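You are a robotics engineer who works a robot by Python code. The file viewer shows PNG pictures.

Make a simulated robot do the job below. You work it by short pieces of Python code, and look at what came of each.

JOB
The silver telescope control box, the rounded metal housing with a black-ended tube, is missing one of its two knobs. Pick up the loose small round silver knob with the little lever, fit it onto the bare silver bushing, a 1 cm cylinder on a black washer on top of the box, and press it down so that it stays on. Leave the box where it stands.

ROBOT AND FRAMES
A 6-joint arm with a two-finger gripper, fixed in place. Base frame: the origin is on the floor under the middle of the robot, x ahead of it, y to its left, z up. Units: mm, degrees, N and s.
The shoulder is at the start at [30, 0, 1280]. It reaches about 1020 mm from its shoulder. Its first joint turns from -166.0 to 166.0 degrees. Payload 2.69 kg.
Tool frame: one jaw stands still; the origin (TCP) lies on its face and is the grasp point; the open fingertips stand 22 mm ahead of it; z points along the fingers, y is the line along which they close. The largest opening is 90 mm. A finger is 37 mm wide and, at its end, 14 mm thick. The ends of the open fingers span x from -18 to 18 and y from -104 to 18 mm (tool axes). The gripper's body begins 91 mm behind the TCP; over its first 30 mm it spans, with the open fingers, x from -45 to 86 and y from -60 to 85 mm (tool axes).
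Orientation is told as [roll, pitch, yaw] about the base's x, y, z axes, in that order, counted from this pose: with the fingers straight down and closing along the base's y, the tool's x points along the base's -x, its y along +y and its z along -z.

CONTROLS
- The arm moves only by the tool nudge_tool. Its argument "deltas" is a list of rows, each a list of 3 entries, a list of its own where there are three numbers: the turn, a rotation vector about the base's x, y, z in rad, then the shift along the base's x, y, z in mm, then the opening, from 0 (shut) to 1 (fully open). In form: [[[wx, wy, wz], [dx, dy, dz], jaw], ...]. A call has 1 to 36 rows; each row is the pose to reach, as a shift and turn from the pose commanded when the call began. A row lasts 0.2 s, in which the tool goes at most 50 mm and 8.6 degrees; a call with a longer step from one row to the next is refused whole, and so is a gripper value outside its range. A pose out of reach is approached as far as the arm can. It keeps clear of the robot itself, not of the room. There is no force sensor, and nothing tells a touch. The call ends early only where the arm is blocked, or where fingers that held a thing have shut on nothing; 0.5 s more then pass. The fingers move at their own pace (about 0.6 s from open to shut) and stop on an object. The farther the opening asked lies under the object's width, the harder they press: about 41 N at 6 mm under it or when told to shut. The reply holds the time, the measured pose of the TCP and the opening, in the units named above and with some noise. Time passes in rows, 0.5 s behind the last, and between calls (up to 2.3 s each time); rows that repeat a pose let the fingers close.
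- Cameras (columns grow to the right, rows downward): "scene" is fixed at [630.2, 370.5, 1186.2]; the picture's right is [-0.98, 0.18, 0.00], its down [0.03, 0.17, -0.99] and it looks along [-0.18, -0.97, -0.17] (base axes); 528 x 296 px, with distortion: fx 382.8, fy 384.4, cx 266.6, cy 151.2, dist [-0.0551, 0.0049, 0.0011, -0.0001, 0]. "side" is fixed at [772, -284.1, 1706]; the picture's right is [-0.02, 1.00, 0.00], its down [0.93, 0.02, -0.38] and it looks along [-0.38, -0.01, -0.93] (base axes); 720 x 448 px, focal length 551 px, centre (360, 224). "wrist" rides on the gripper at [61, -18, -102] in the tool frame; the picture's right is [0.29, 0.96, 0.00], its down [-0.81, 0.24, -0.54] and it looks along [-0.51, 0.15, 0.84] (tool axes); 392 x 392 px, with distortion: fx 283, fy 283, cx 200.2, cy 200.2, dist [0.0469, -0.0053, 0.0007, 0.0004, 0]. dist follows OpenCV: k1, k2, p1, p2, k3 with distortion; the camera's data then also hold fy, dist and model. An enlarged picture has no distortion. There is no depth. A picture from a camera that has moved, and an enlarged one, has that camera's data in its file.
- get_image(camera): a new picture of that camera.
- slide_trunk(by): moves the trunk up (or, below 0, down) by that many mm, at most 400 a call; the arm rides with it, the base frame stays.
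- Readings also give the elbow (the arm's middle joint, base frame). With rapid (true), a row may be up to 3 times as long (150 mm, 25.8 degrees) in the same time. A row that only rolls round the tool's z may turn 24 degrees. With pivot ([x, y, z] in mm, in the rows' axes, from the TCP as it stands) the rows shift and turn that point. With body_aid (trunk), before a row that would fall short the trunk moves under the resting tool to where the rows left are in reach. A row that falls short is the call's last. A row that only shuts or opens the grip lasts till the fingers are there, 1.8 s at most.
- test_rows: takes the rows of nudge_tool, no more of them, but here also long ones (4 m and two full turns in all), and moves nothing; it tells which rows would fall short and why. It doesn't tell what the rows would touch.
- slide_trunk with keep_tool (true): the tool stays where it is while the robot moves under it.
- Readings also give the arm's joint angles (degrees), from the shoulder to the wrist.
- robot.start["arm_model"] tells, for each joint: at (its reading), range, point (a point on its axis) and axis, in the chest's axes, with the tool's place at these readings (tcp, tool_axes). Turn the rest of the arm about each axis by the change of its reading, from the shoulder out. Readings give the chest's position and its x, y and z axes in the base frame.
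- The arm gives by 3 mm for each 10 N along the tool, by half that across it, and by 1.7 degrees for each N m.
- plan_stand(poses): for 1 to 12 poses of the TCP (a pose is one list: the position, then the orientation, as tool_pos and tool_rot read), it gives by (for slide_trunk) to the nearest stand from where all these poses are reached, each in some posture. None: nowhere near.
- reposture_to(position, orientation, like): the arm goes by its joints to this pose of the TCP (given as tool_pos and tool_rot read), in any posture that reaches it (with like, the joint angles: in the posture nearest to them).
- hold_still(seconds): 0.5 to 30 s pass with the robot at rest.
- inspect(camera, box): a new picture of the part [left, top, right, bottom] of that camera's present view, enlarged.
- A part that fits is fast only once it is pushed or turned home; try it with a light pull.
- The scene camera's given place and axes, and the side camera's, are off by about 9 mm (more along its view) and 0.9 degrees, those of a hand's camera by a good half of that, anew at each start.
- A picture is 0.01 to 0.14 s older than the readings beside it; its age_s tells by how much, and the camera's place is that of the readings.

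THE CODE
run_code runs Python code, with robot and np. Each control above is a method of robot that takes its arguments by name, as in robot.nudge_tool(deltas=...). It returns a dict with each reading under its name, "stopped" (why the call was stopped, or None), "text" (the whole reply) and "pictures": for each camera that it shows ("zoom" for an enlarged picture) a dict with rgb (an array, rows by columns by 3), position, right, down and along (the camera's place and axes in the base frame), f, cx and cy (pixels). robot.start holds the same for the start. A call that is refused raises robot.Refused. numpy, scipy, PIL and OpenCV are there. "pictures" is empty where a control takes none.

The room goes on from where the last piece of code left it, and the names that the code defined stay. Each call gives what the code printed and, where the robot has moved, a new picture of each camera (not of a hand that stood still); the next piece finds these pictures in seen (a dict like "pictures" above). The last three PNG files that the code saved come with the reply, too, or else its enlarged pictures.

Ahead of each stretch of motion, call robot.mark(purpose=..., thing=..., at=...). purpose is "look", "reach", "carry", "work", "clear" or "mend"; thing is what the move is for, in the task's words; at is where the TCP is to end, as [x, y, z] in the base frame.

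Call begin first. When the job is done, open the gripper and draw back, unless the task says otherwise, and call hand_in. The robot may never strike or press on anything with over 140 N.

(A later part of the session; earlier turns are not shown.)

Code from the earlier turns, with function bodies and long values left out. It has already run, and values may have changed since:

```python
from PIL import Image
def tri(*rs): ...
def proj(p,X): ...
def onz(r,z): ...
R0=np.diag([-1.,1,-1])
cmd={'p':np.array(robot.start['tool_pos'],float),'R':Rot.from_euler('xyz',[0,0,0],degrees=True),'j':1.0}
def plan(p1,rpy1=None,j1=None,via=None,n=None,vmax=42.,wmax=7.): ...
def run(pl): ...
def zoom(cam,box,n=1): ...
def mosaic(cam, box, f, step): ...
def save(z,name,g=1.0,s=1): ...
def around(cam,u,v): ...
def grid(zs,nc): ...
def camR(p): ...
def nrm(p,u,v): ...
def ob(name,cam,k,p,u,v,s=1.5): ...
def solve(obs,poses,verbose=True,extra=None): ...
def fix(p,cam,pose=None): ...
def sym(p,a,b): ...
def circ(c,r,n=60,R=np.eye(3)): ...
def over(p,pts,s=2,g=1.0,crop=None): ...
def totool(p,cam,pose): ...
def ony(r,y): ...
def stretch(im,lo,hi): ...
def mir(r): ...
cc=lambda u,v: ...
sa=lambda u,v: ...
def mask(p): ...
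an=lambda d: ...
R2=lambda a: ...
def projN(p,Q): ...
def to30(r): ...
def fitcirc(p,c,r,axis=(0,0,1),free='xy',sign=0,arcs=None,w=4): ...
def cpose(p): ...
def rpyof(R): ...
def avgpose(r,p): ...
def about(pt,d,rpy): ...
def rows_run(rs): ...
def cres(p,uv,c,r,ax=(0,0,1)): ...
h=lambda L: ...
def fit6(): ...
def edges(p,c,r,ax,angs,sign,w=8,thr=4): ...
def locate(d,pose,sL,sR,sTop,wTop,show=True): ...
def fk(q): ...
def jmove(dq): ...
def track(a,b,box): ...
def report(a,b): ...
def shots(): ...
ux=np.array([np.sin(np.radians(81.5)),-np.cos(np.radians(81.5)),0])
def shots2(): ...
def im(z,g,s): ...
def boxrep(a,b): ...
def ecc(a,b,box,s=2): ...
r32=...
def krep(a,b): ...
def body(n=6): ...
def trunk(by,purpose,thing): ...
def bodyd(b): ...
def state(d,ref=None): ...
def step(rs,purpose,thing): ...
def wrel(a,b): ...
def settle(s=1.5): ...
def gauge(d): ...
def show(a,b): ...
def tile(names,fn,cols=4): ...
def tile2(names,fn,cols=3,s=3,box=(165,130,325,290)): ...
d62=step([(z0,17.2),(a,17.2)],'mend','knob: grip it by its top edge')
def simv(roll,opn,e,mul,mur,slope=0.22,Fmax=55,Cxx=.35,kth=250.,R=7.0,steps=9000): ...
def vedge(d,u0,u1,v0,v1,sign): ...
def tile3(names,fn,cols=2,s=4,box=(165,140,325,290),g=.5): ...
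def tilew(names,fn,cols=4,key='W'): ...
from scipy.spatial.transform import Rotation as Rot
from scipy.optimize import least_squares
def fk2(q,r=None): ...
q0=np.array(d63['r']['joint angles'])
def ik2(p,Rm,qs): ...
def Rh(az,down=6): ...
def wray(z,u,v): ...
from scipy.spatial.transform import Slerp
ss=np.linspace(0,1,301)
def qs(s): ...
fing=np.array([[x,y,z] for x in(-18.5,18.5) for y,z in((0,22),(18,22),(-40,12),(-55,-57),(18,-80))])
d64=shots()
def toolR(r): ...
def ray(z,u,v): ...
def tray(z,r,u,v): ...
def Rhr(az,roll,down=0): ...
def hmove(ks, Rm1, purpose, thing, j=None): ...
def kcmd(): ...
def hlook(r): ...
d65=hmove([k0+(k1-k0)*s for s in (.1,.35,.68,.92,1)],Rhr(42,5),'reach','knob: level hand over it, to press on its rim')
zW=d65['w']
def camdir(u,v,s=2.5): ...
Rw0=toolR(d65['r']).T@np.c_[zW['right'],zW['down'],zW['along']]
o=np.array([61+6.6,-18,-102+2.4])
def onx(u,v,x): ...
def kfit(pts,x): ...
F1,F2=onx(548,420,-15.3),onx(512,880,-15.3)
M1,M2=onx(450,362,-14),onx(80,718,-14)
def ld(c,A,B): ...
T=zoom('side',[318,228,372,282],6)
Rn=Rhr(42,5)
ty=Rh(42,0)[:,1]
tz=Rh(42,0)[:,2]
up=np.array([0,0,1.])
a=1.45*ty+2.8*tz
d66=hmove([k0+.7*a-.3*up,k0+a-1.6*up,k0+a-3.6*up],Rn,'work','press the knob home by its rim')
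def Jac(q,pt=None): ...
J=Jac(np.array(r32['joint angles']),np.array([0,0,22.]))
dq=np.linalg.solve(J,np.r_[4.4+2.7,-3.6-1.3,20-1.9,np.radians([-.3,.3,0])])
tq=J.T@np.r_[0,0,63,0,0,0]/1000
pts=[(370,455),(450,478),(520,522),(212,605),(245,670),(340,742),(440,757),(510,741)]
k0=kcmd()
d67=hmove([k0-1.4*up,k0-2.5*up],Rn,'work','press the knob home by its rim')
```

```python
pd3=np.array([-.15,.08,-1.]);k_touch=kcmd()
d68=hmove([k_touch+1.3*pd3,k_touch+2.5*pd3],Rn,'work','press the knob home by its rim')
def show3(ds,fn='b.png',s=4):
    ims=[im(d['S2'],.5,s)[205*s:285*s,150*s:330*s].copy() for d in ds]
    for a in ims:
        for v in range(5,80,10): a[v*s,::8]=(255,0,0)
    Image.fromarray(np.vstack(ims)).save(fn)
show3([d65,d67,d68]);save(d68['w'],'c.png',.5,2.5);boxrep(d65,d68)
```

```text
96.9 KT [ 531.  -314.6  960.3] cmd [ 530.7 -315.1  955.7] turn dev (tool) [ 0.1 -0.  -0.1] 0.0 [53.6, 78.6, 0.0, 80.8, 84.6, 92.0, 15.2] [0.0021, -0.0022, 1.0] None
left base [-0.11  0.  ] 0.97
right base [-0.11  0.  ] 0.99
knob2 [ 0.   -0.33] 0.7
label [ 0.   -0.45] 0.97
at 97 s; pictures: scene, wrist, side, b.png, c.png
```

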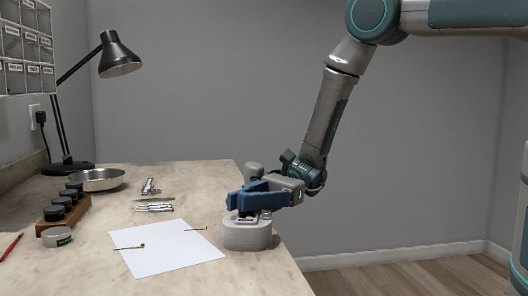

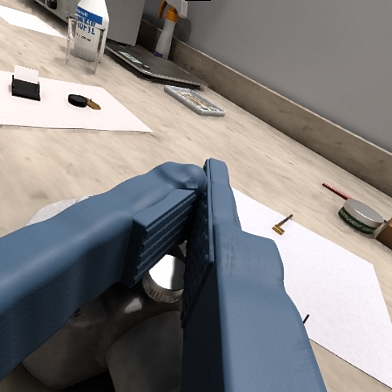

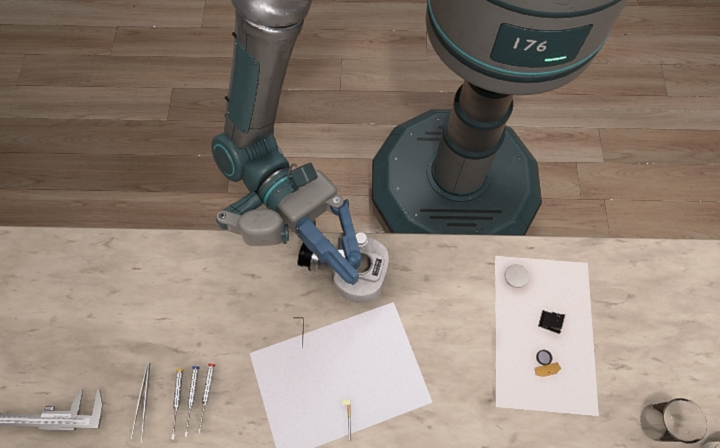

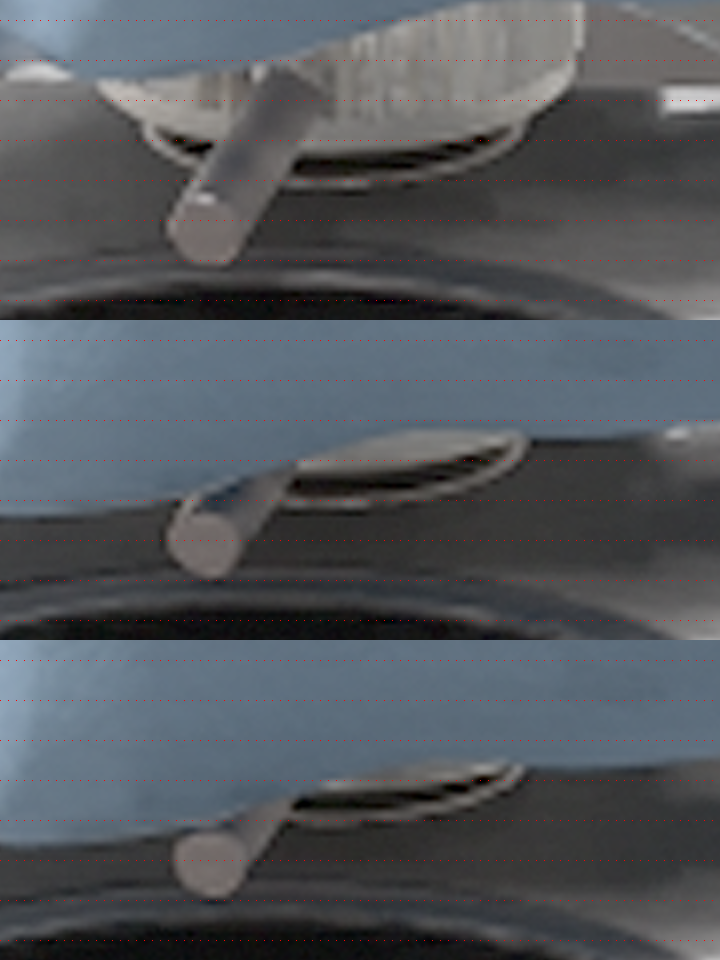

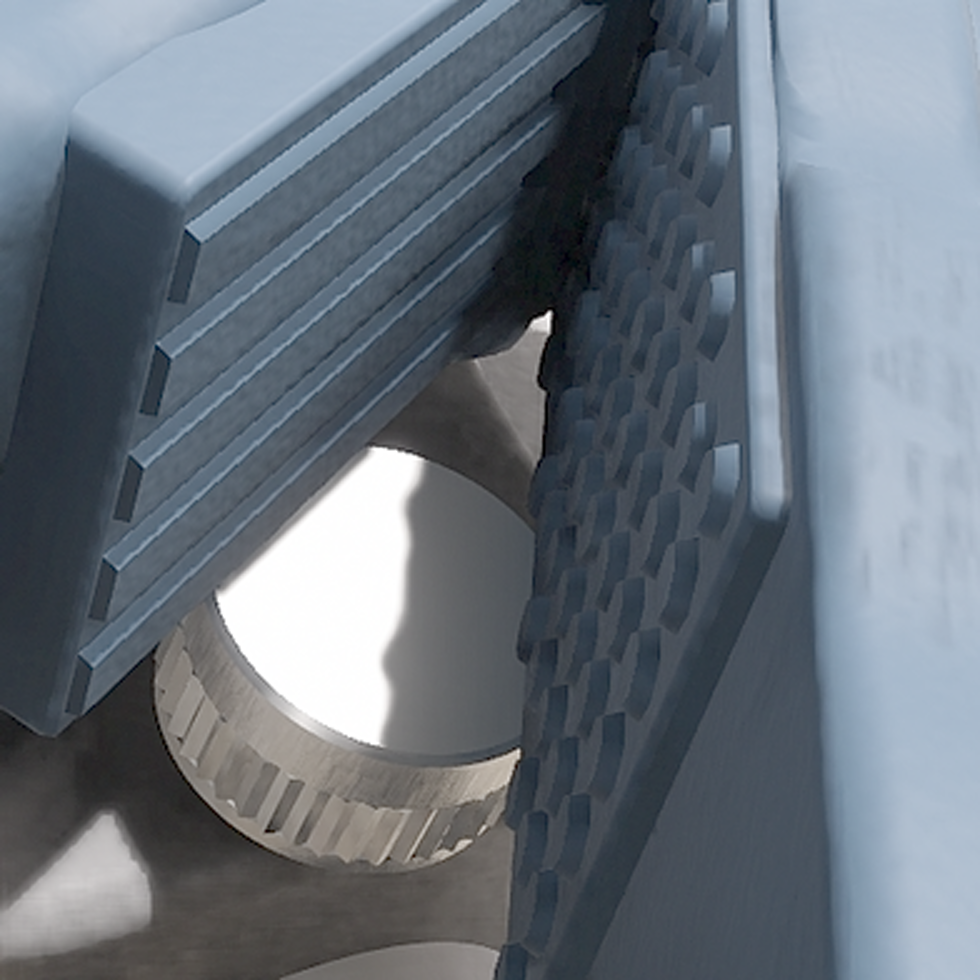

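```python
k0=kcmd();a=np.array([-.4,1.3,-3.])
d69=hmove([k0+a*[.5,.7,.5],k0+a],Rn,'work','press the knob home by its rim')
show3([d65,d68,d69]);save(d69['w'],'c.png',.5,2.5);boxrep(d65,d69);save(d69['S'],'a.png',.6,2)
```

```text
97.5 KT [ 530.6 -315.   961.5] cmd [ 530.3 -313.8  952.7] turn dev (tool) [ 0.1 -0.3 -0.3] 0.0 [53.5, 78.6, 0.0, 80.8, 84.6, 91.7, 15.2] [0.0014, -0.0018, 1.0] None
left base [0. 0.] 0.99
right base [0. 0.] 1.0
knob2 [0. 0.] 0.74
label [0. 0.] 1.0
at 98 s; pictures: scene, wrist, side, b.png, c.png, a.png
```

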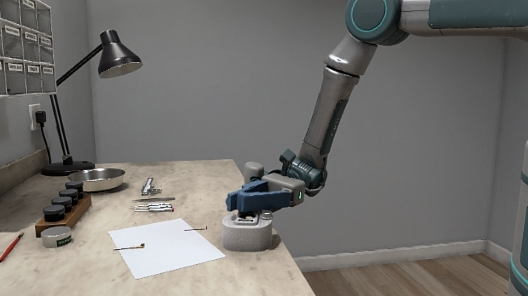

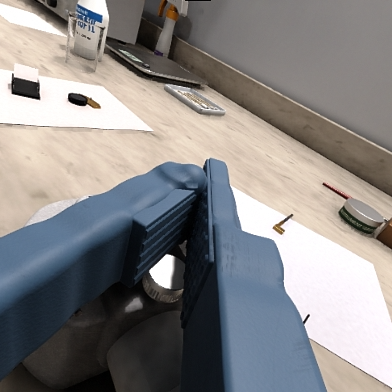

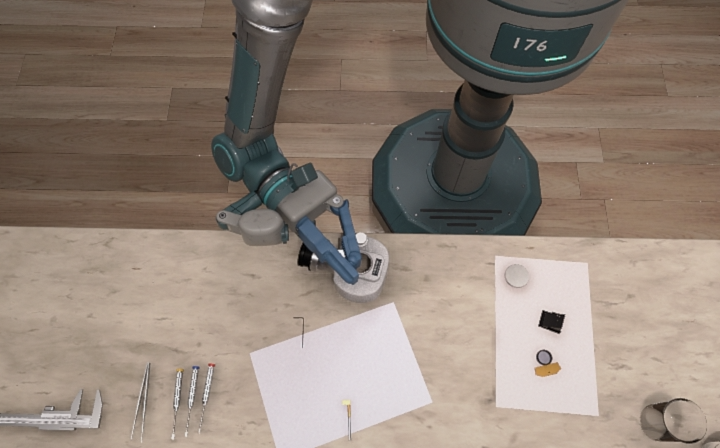

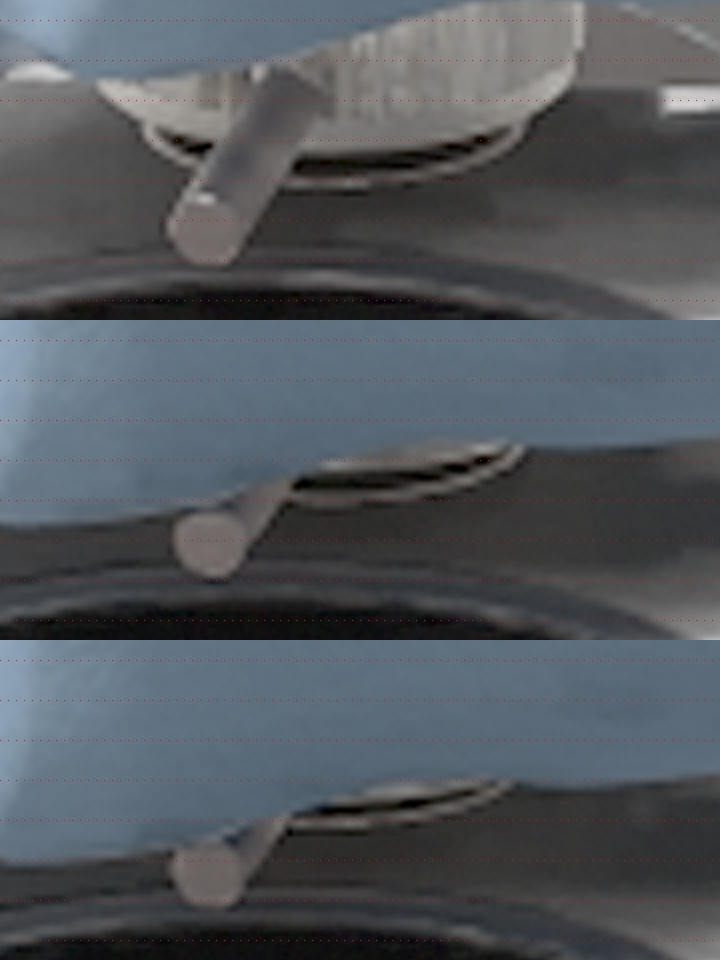

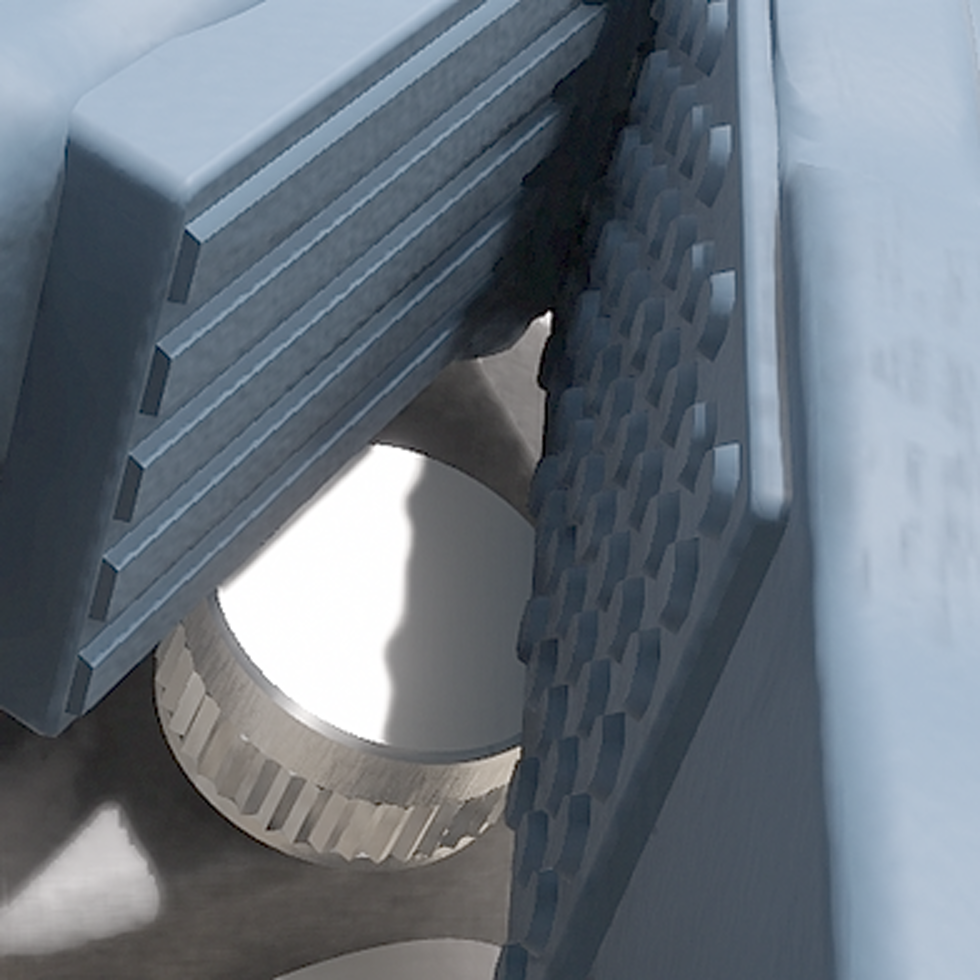

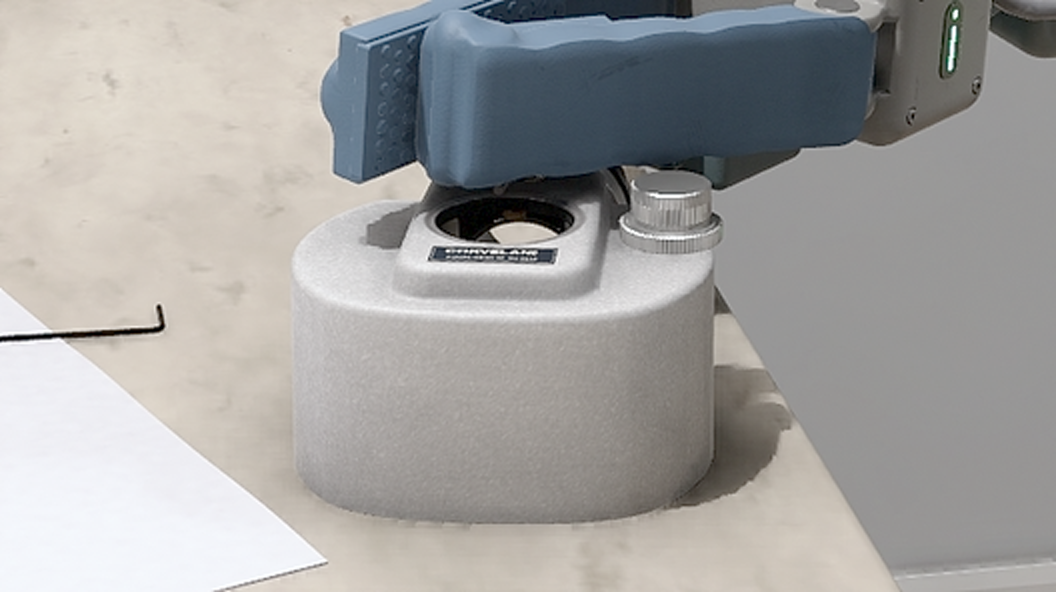

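```python
k0=kcmd();a=np.array([-.4,1.2,-3.5])
d70=hmove([k0+a*[.5,.6,.5],k0+a],Rn,'work','press the knob home by its rim')
show3([d65,d69,d70]);save(d70['w'],'c.png',.5,2.5);boxrep(d65,d70)
```

```text
98.1 KT [ 530.6 -314.8  961.3] cmd [ 529.9 -312.6  949.2] turn dev (tool) [ 0.2 -0.6 -0.4] 0.0 [53.5, 78.6, 0.0, 80.8, 84.5, 91.4, 15.1] [0.0008, -0.0018, 1.0] None
left base [0. 0.] 0.99
right base [0. 0.] 1.0
knob2 [0. 0.] 0.74
label [0. 0.] 1.0
at 98 s; pictures: scene, wrist, side, b.png, c.png
```

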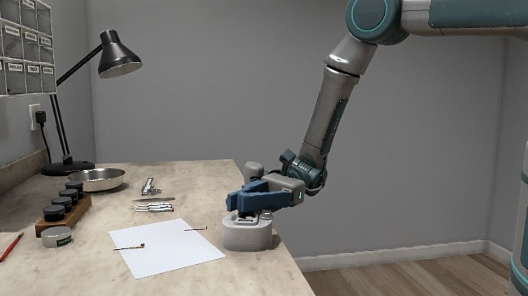

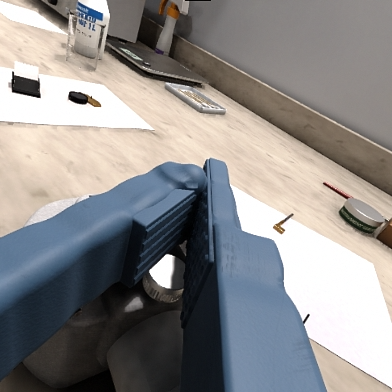

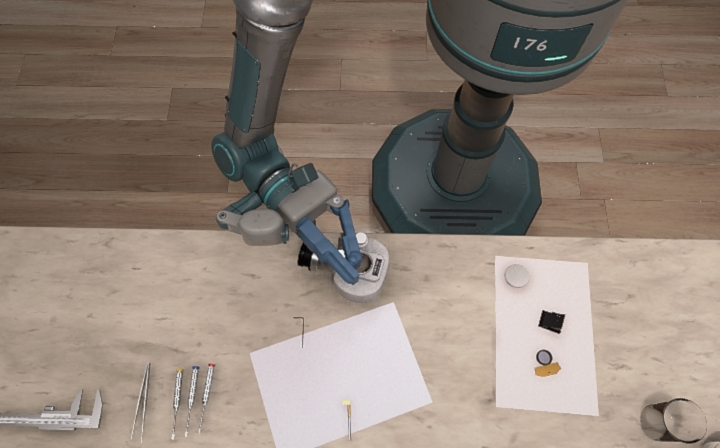

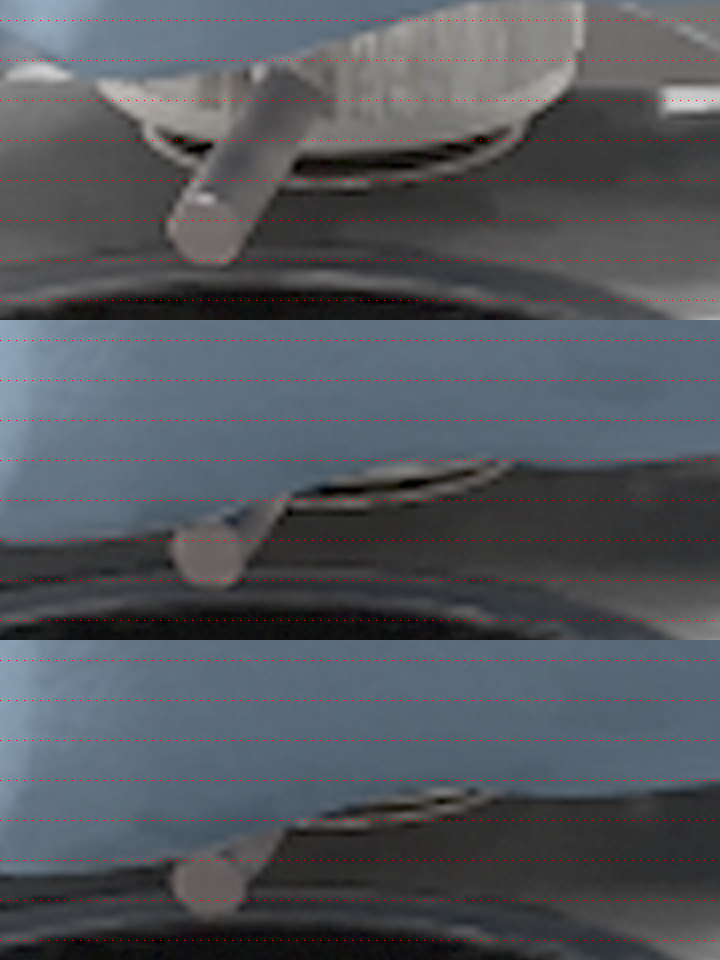

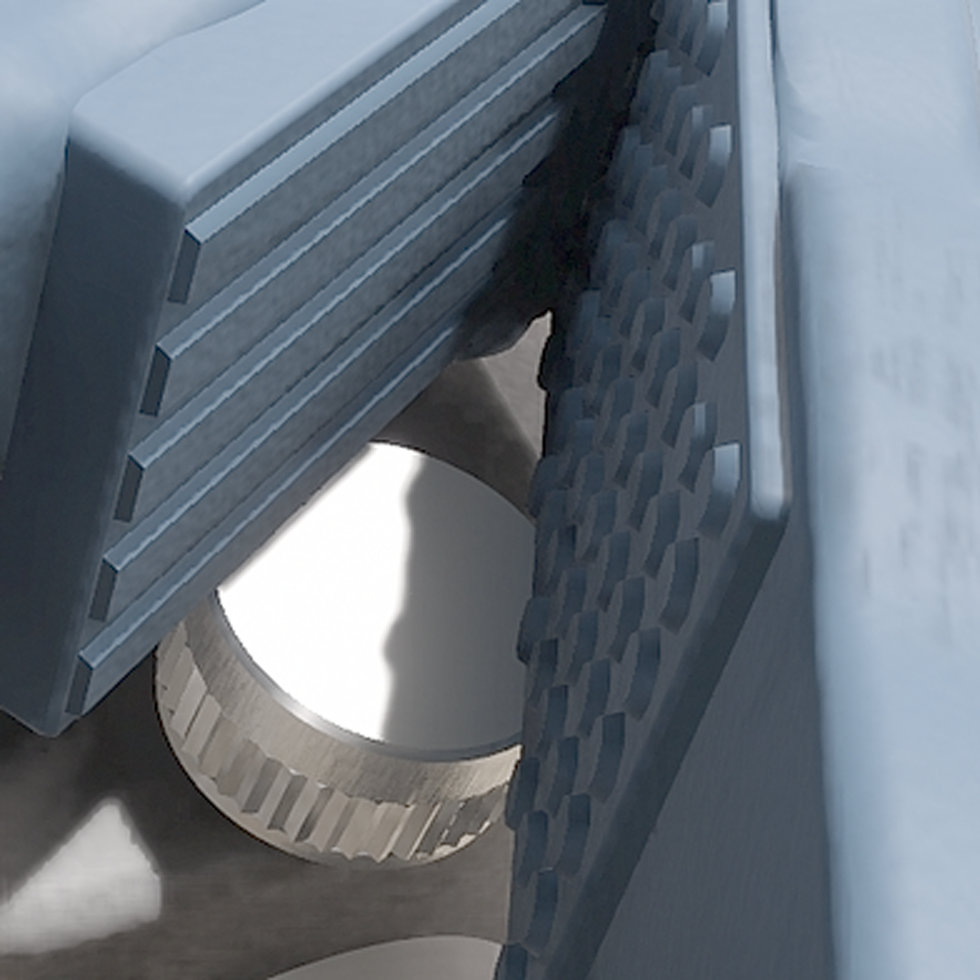

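```python
k0=kcmd();a=np.array([-.5,1.3,-5.])
d71=hmove([k0+a*.3,k0+a*.7,k0+a],Rn,'work','press the knob home by its rim')
show3([d65,d70,d71]);save(d71['w'],'c.png',.5,2.5);boxrep(d65,d71)
```

```text
98.8 KT [ 531.8 -315.4  960.8] cmd [ 529.4 -311.3  944.2] turn dev (tool) [ 0.3 -0.9 -0.5] 0.0 [53.4, 78.5, 0.0, 80.6, 84.4, 91.1, 15.0] [0.0, -0.0013, 1.0] None
left base [0. 0.] 0.99
right base [0. 0.] 1.0
knob2 [0. 0.] 0.75
label [0. 0.] 1.0
at 99 s; pictures: scene, wrist, side, b.png, c.png
```

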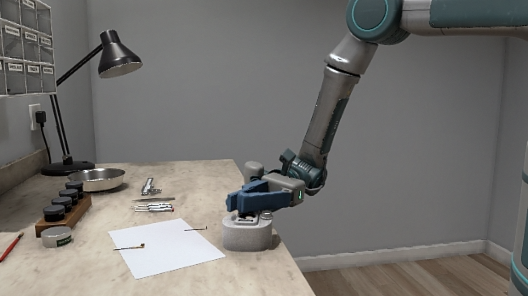

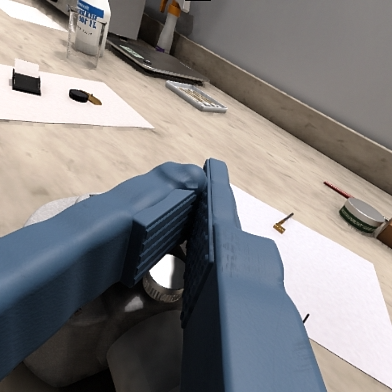

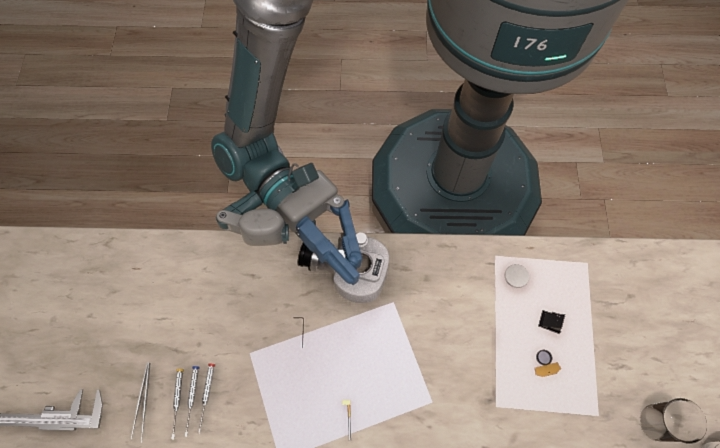

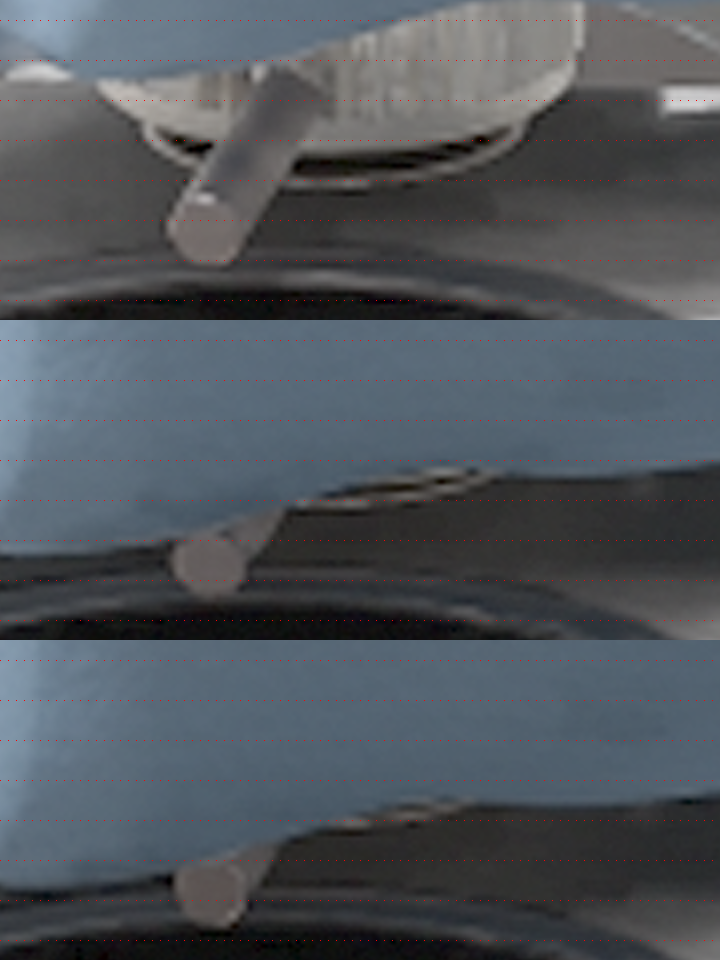

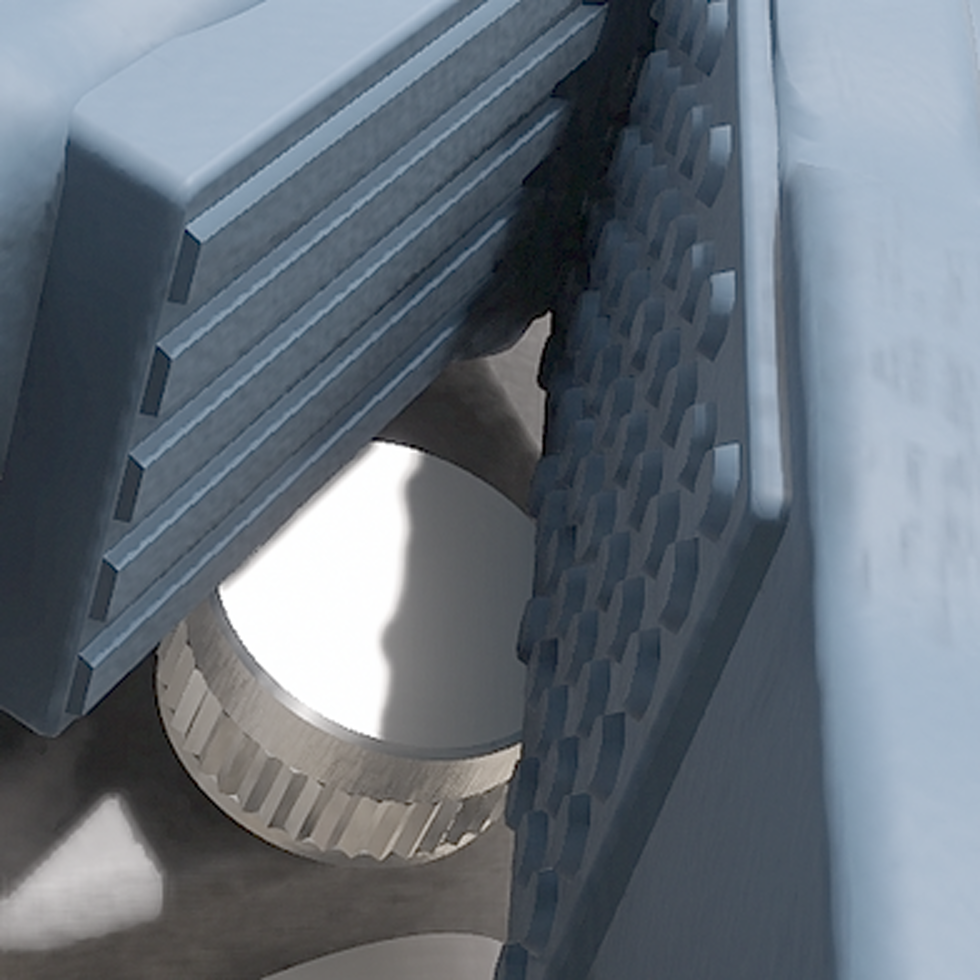

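```python
ks=[[529.7,-312.2,947.5],[530.1,-313.2,951],[530.4,-314,953.5],[530.7,-314.6,955.5],[531,-315.1,957.5],[531,-315.3,965],[531,-315.3,976]]
Rn=Rhr(46.5,5)
d72=hmove(ks,Rn,'clear','knob: ease off and lift')
show(d64,d72);boxrep(d64,d72);G=dict(globals());tile3(['d60','d64','d72'],'a.png',cols=3,s=3,g=.7)
```

```text
100.7 KT [ 530.6 -315.8  978.4] cmd [ 531.  -315.3  976. ] turn dev (tool) [-0.2 -0.   0.1] 0.0 [53.4, 77.4, 0.0, 79.4, 81.0, 93.8, 17.9] [0.0027, -0.0027, 1.0] None
left base [0. 0.] 1.0
right base [0. 0.] 1.0
knob2 [0. 0.] 0.9
label [0. 0.] 1.0
at 101 s; pictures: scene, wrist, side, b.png, c.png, a.png
```

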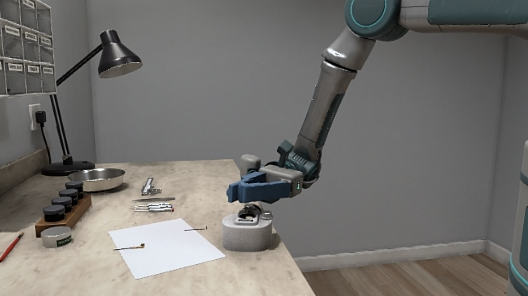

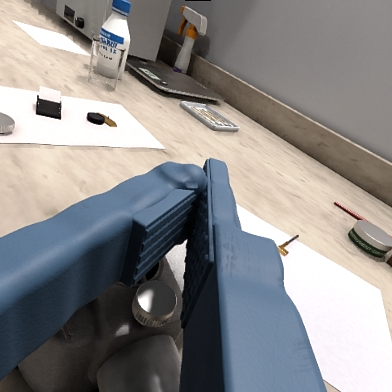

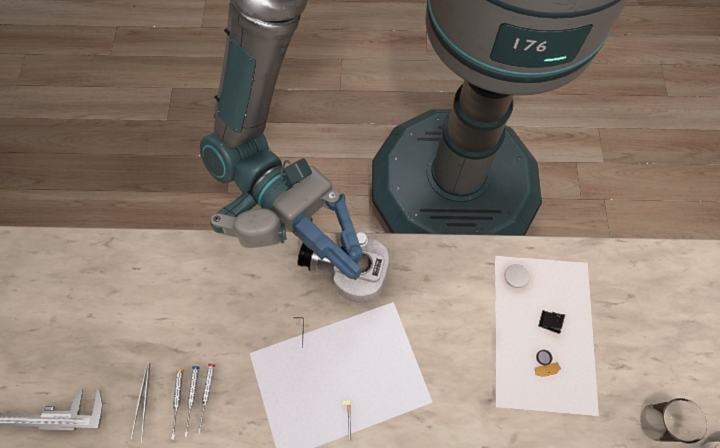

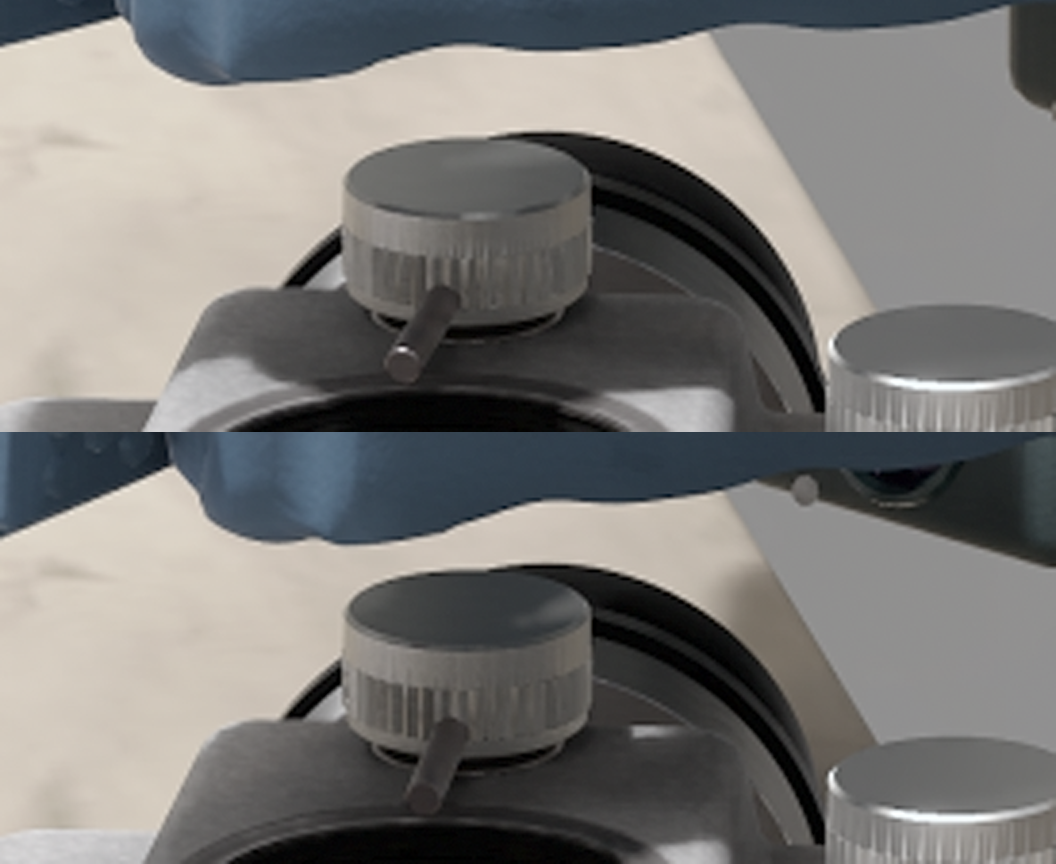

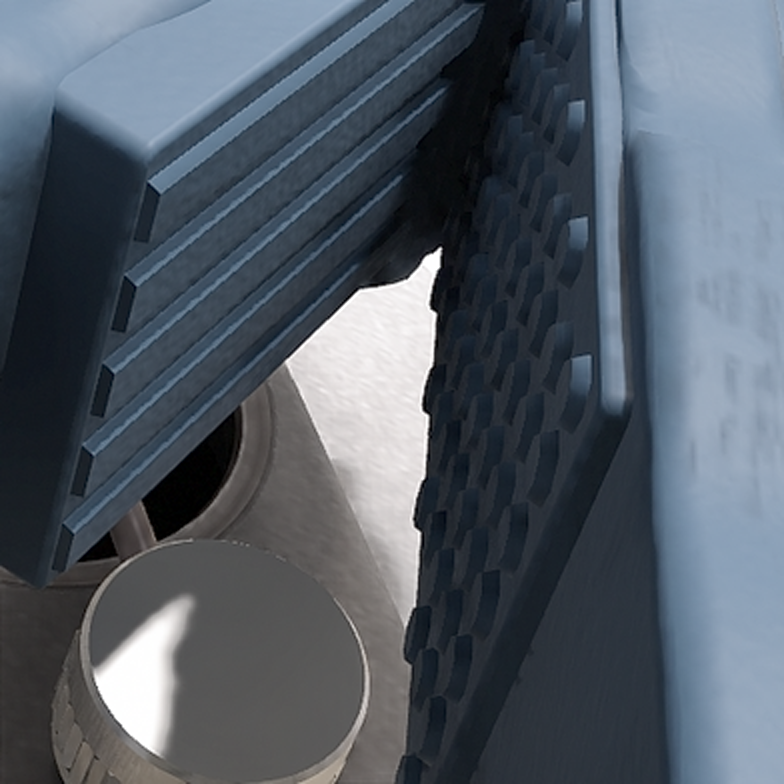

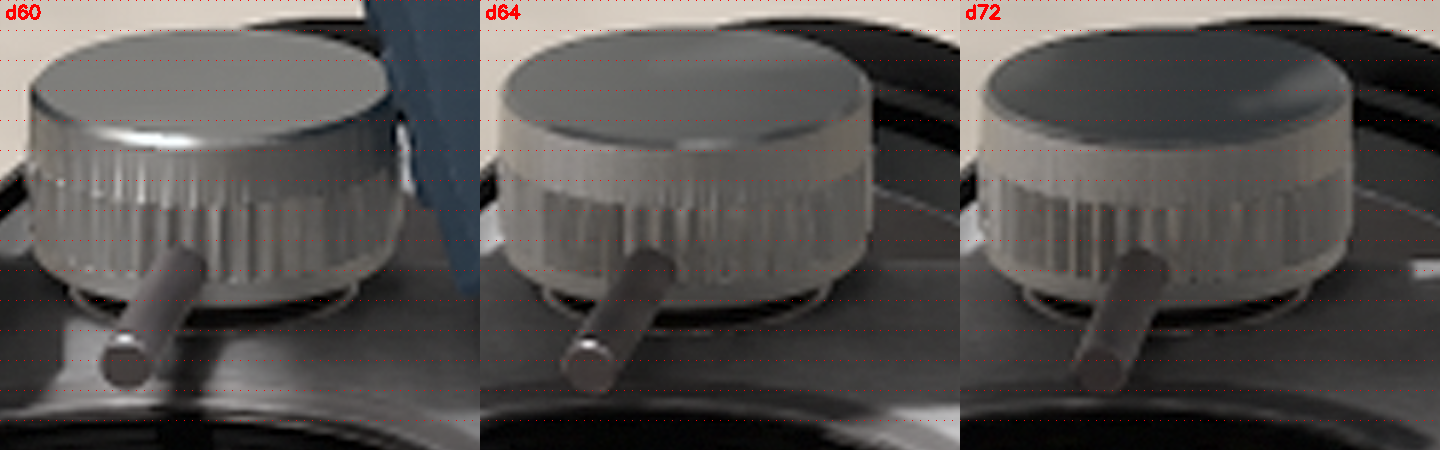

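```python
RV=Rot.from_euler('xyz',[14.8,0,81.5],degrees=True).as_matrix()@R0
g_grip=np.array([524.9,-315.1,973.6]);p_e=g_grip-1.2*ux+[0,0,9]
Rc=cmd['R'].as_matrix()@R0;p0=cmd['p'].copy();qn=np.array(d72['r']['joint angles'])
qa,_=ik2(p_e+[0,0,40],RV,q0);qb,_=ik2(p0+[0,0,30],Rc,qn)
Rs=Rot.from_matrix([fk2(qs(1-s))[1] for s in ss])
ang=np.r_[0,np.cumsum(np.degrees((Rs[1:]*Rs[:-1].inv()).magnitude()))]
n=29;v=np.minimum(1,np.minimum(np.arange(1,n+1),np.arange(n,0,-1))/4.);cs=np.cumsum(v)/v.sum();print('deg/row',ang[-1]/v.sum())
Rp=Slerp(ang/ang[-1],Rs)(np.minimum(cs,1));pb=p_e+[0,0,18];way=[]
for i,c in enumerate(cs):
    u=(i+1)/n;way.append((p0+(pb-p0)*c+[0,0,40*(1-abs(2*u-1)**3)],Rp[i].as_matrix() if i<n-1 else RV,0 if i<8 else 21.))
way+=[(p_e+[0,0,h],RV,21.) for h in (10,4,1,0)]
rows=[];wp=np.zeros(3)
for p,Rm_,j in way:
    w=Rot.from_matrix(Rm_@Rc.T).as_rotvec()
    w2=w-2*np.pi*w/np.linalg.norm(w)
    if np.linalg.norm(w2-wp)<np.linalg.norm(w-wp): w=w2
    wp=w;rows.append([[float(a) for a in w],[float(a) for a in p-cmd['p']],j/90])
print([int((fing@Rm_.T+p)[:,2].min()) for p,Rm_,j in way])
t=robot.test_rows(deltas=rows)['text'];print(t)
if 'every row is in reach' in t:
    robot.mark(purpose='reach',thing='knob: grip it for a light pull',at=[float(v) for v in p_e])
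    r73=run((rows,{'p':p_e.copy(),'R':Rot.from_matrix(RV@R0.T),'j':21/90}))
    d73=shots();d73['r']=r73;d73['w']=zoom('wrist',[130,130,230,230],3);show(d62,d73);boxrep(d72,d73)
```

```text
deg/row 7.928412982646236
[976, 981, 985, 987, 988, 989, 990, 991, 991, 992, 992, 993, 994, 996, 997, 999, 1001, 1002, 1004, 1005, 1006, 1005, 1004, 1002, 1000, 996, 992, 986, 978, 970, 964, 961, 960]
every row is in reach
t: 107.5
tool_pos: [521.7, -313.8, 982.4]
tool_rot: [15.0, -0.2, 81.5]
opening: 21.1
joint angles: [30.3, 55.7, 0.0, 82.6, -6.5, 55.6, -107.5]
elbow: [340.7, -180.2, 1470.3]
joints allow a turn about the tool's z of: [280.0, -60.0]
trunk travel left (down, up): [-342.0, 198.0]
chest position: [3.8, -2.0, 1272.5]
chest axes: [[1.0, 0.0, -0.0034], [0.0, 1.0, 0.0018], [0.0034, -0.0018, 1.0]]
stopped None cmd [ 523.71 -314.92  982.6 ]
left base [0. 0.] 1.0
right base [0. 0.] 0.95
knob2 [0. 0.] 0.82
label [0. 0.] 1.0
at 108 s; pictures: scene, wrist, side, b.png, c.png
```

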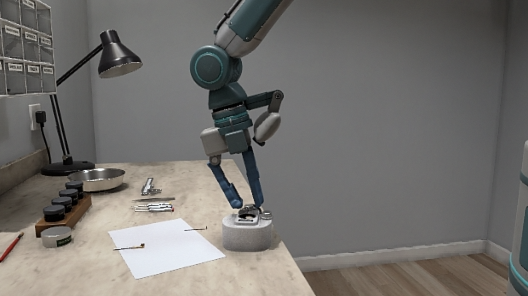

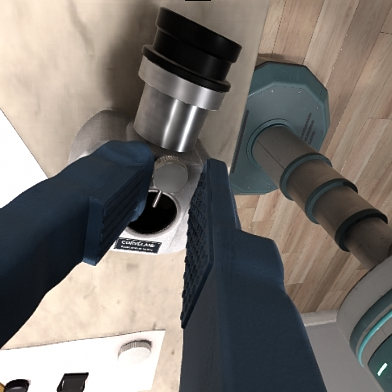

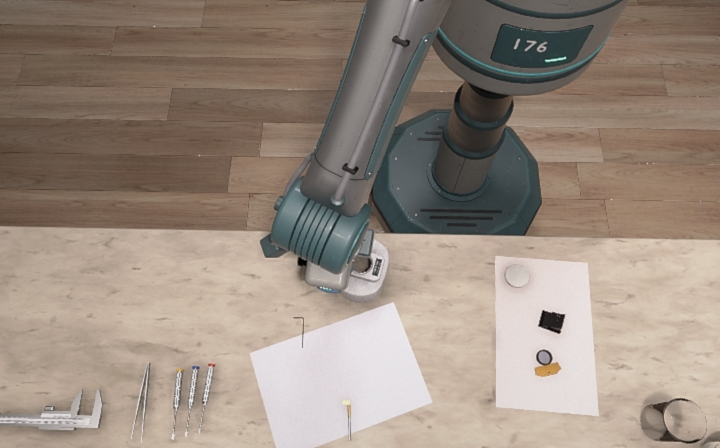

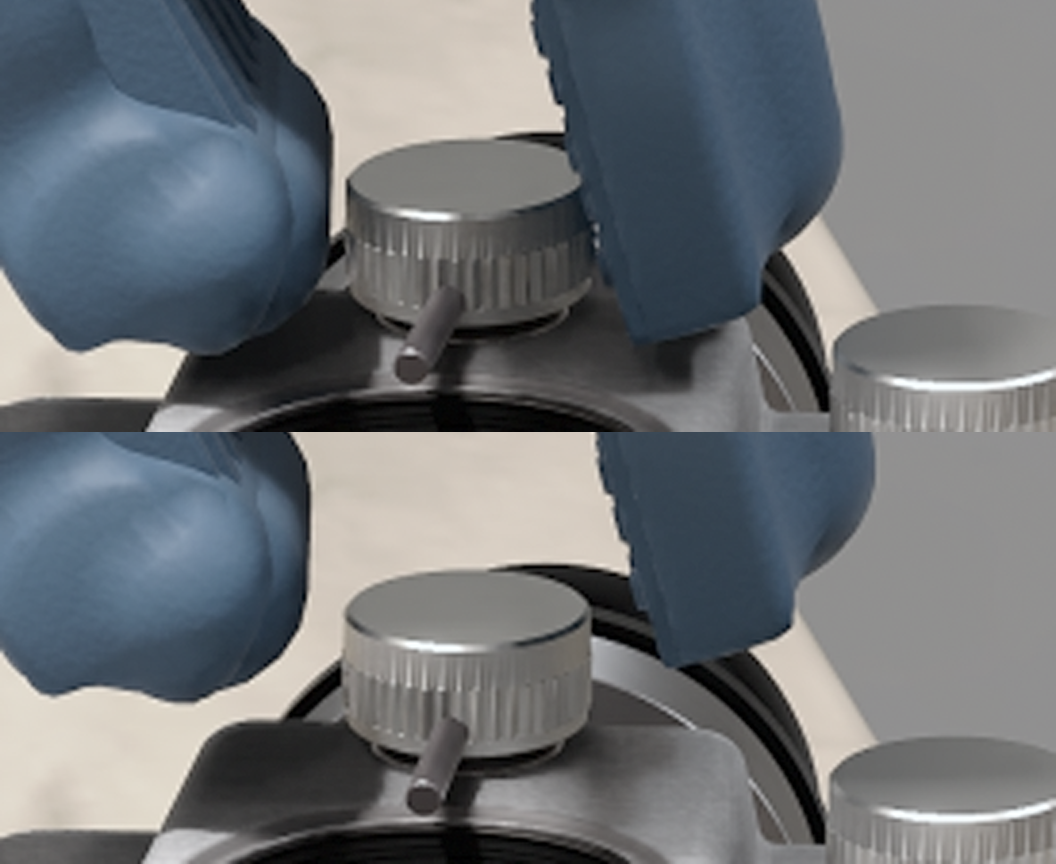

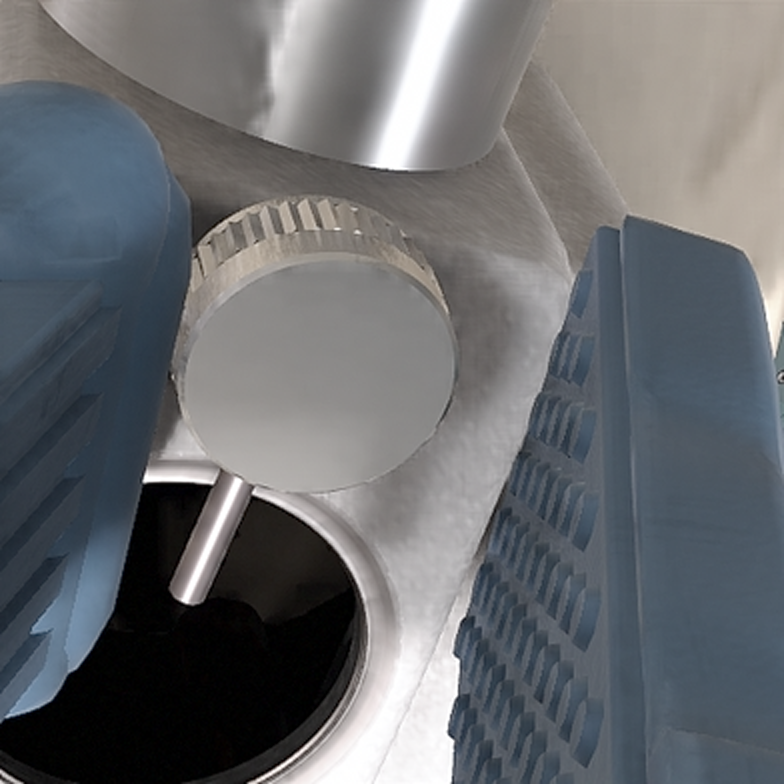

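```python
a=2.6*ux
d74=step([(.6*a+[0,0,-1.5],21),(.9*a+[0,0,-4.5],21),(a+[0,0,-7],16.5),(a+[0,0,-8.4],16.5),(a+[0,0,-9.0],16.5)],'reach','knob: grip it for a light pull')
show(d73,d74);boxrep(d73,d74)
```

```text
108.7 [525.6, -315.0, 975.5] cmd [ 526.3 -315.3  973.6] 16.2 [30.3, 57.1, 0.0, 81.2, -6.4, 55.8, -107.5] [3.6, -2.0, 1272.5] [0.0033, -0.0018, 1.0] None
left base [-0.33  0.  ] 0.97
right base [-0.89 -0.11] 0.99
knob2 [-0.89 -0.22] 0.9
label [-0.56  0.  ] 0.96
at 109 s; pictures: scene, wrist, side, b.png, c.png
```

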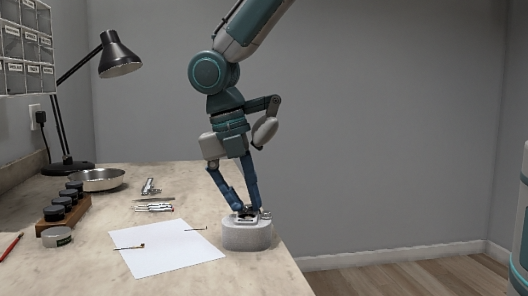

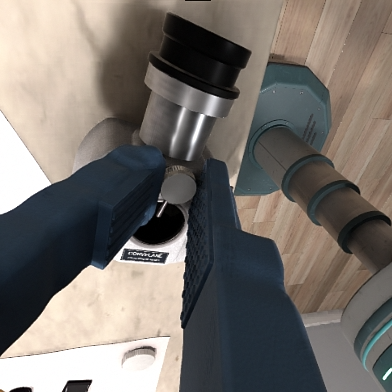

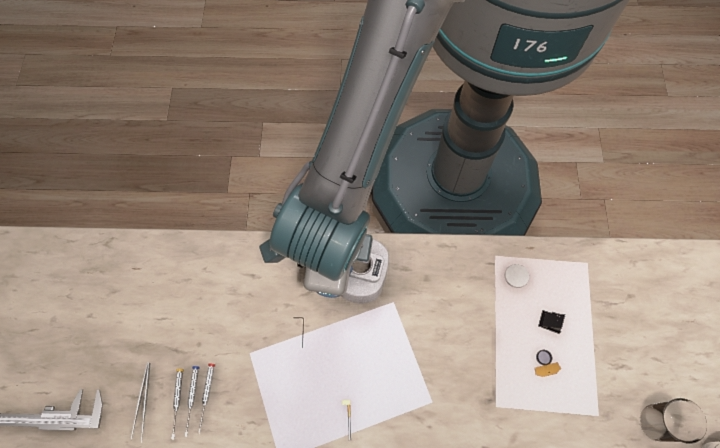

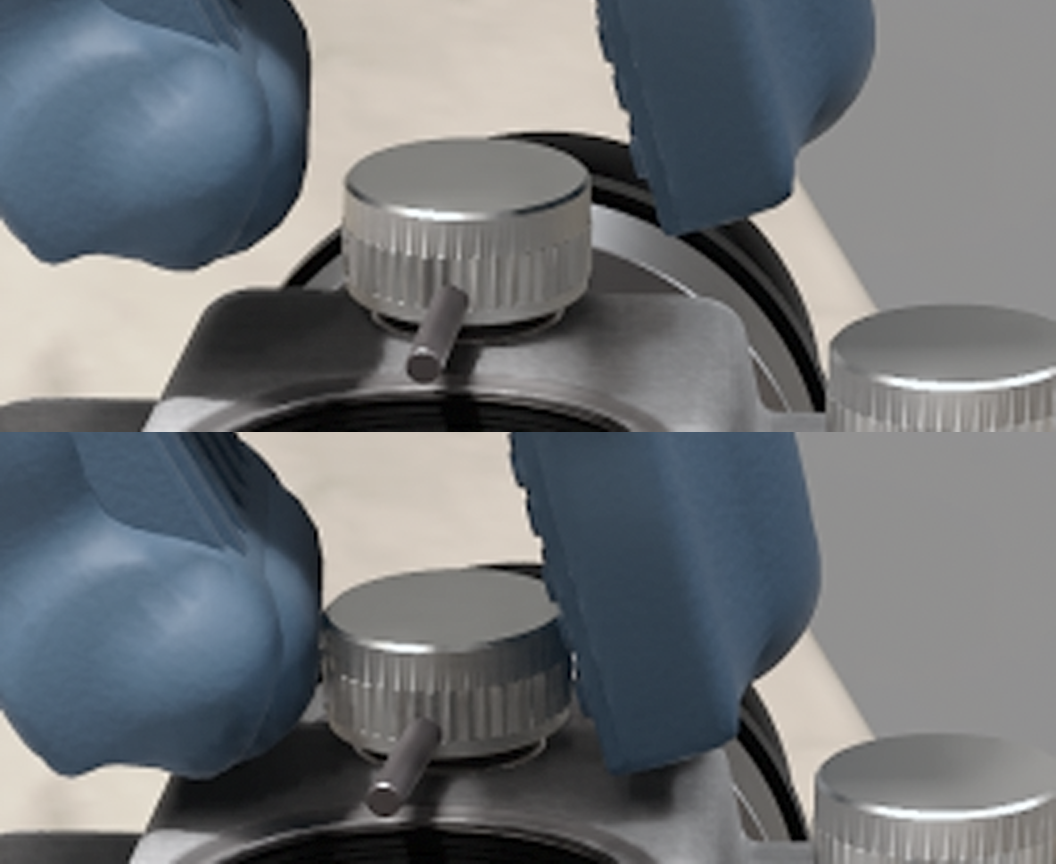

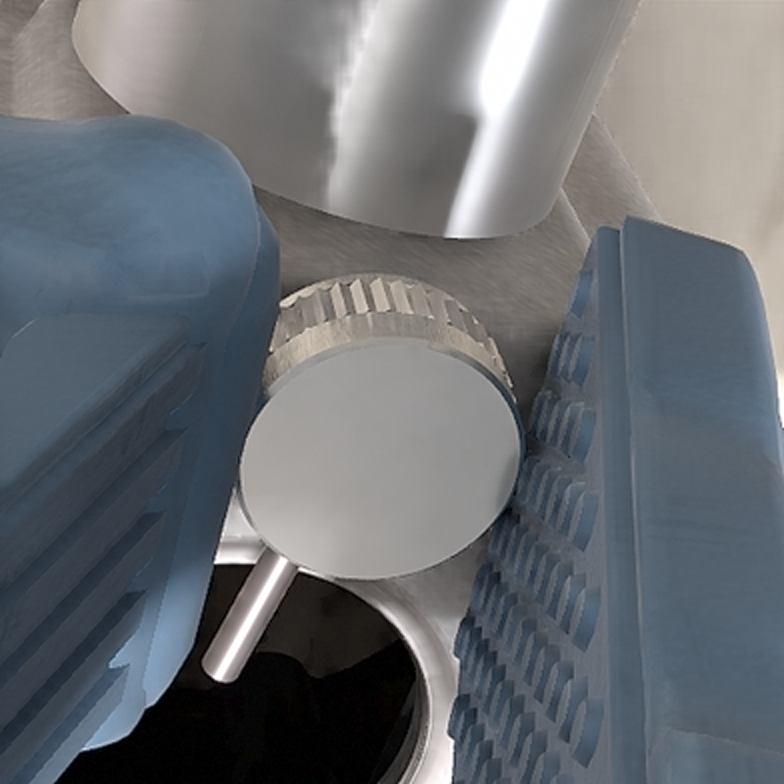

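```python
a=-2.4*ux
d75=step([(.35*a+[0,0,.2],19.7),(.8*a+[0,0,.3],19.7),(a+[0,0,.3],19.7)],'reach','knob: finger on its side for a light pull')
show(d74,d75);boxrep(d74,d75)
```

```text
109.9 [524.4, -314.6, 974.0] cmd [ 523.9 -315.   973.9] 20.2 [30.4, 56.5, 0.0, 82.4, -6.4, 54.7, -107.6] [3.8, -2.0, 1272.5] [0.0034, -0.0018, 1.0] None
left base [0. 0.] 1.0
right base [0. 0.] 1.0
knob2 [0. 0.] 0.99
label [0. 0.] 1.0
at 110 s; pictures: scene, wrist, side, b.png, c.png
```

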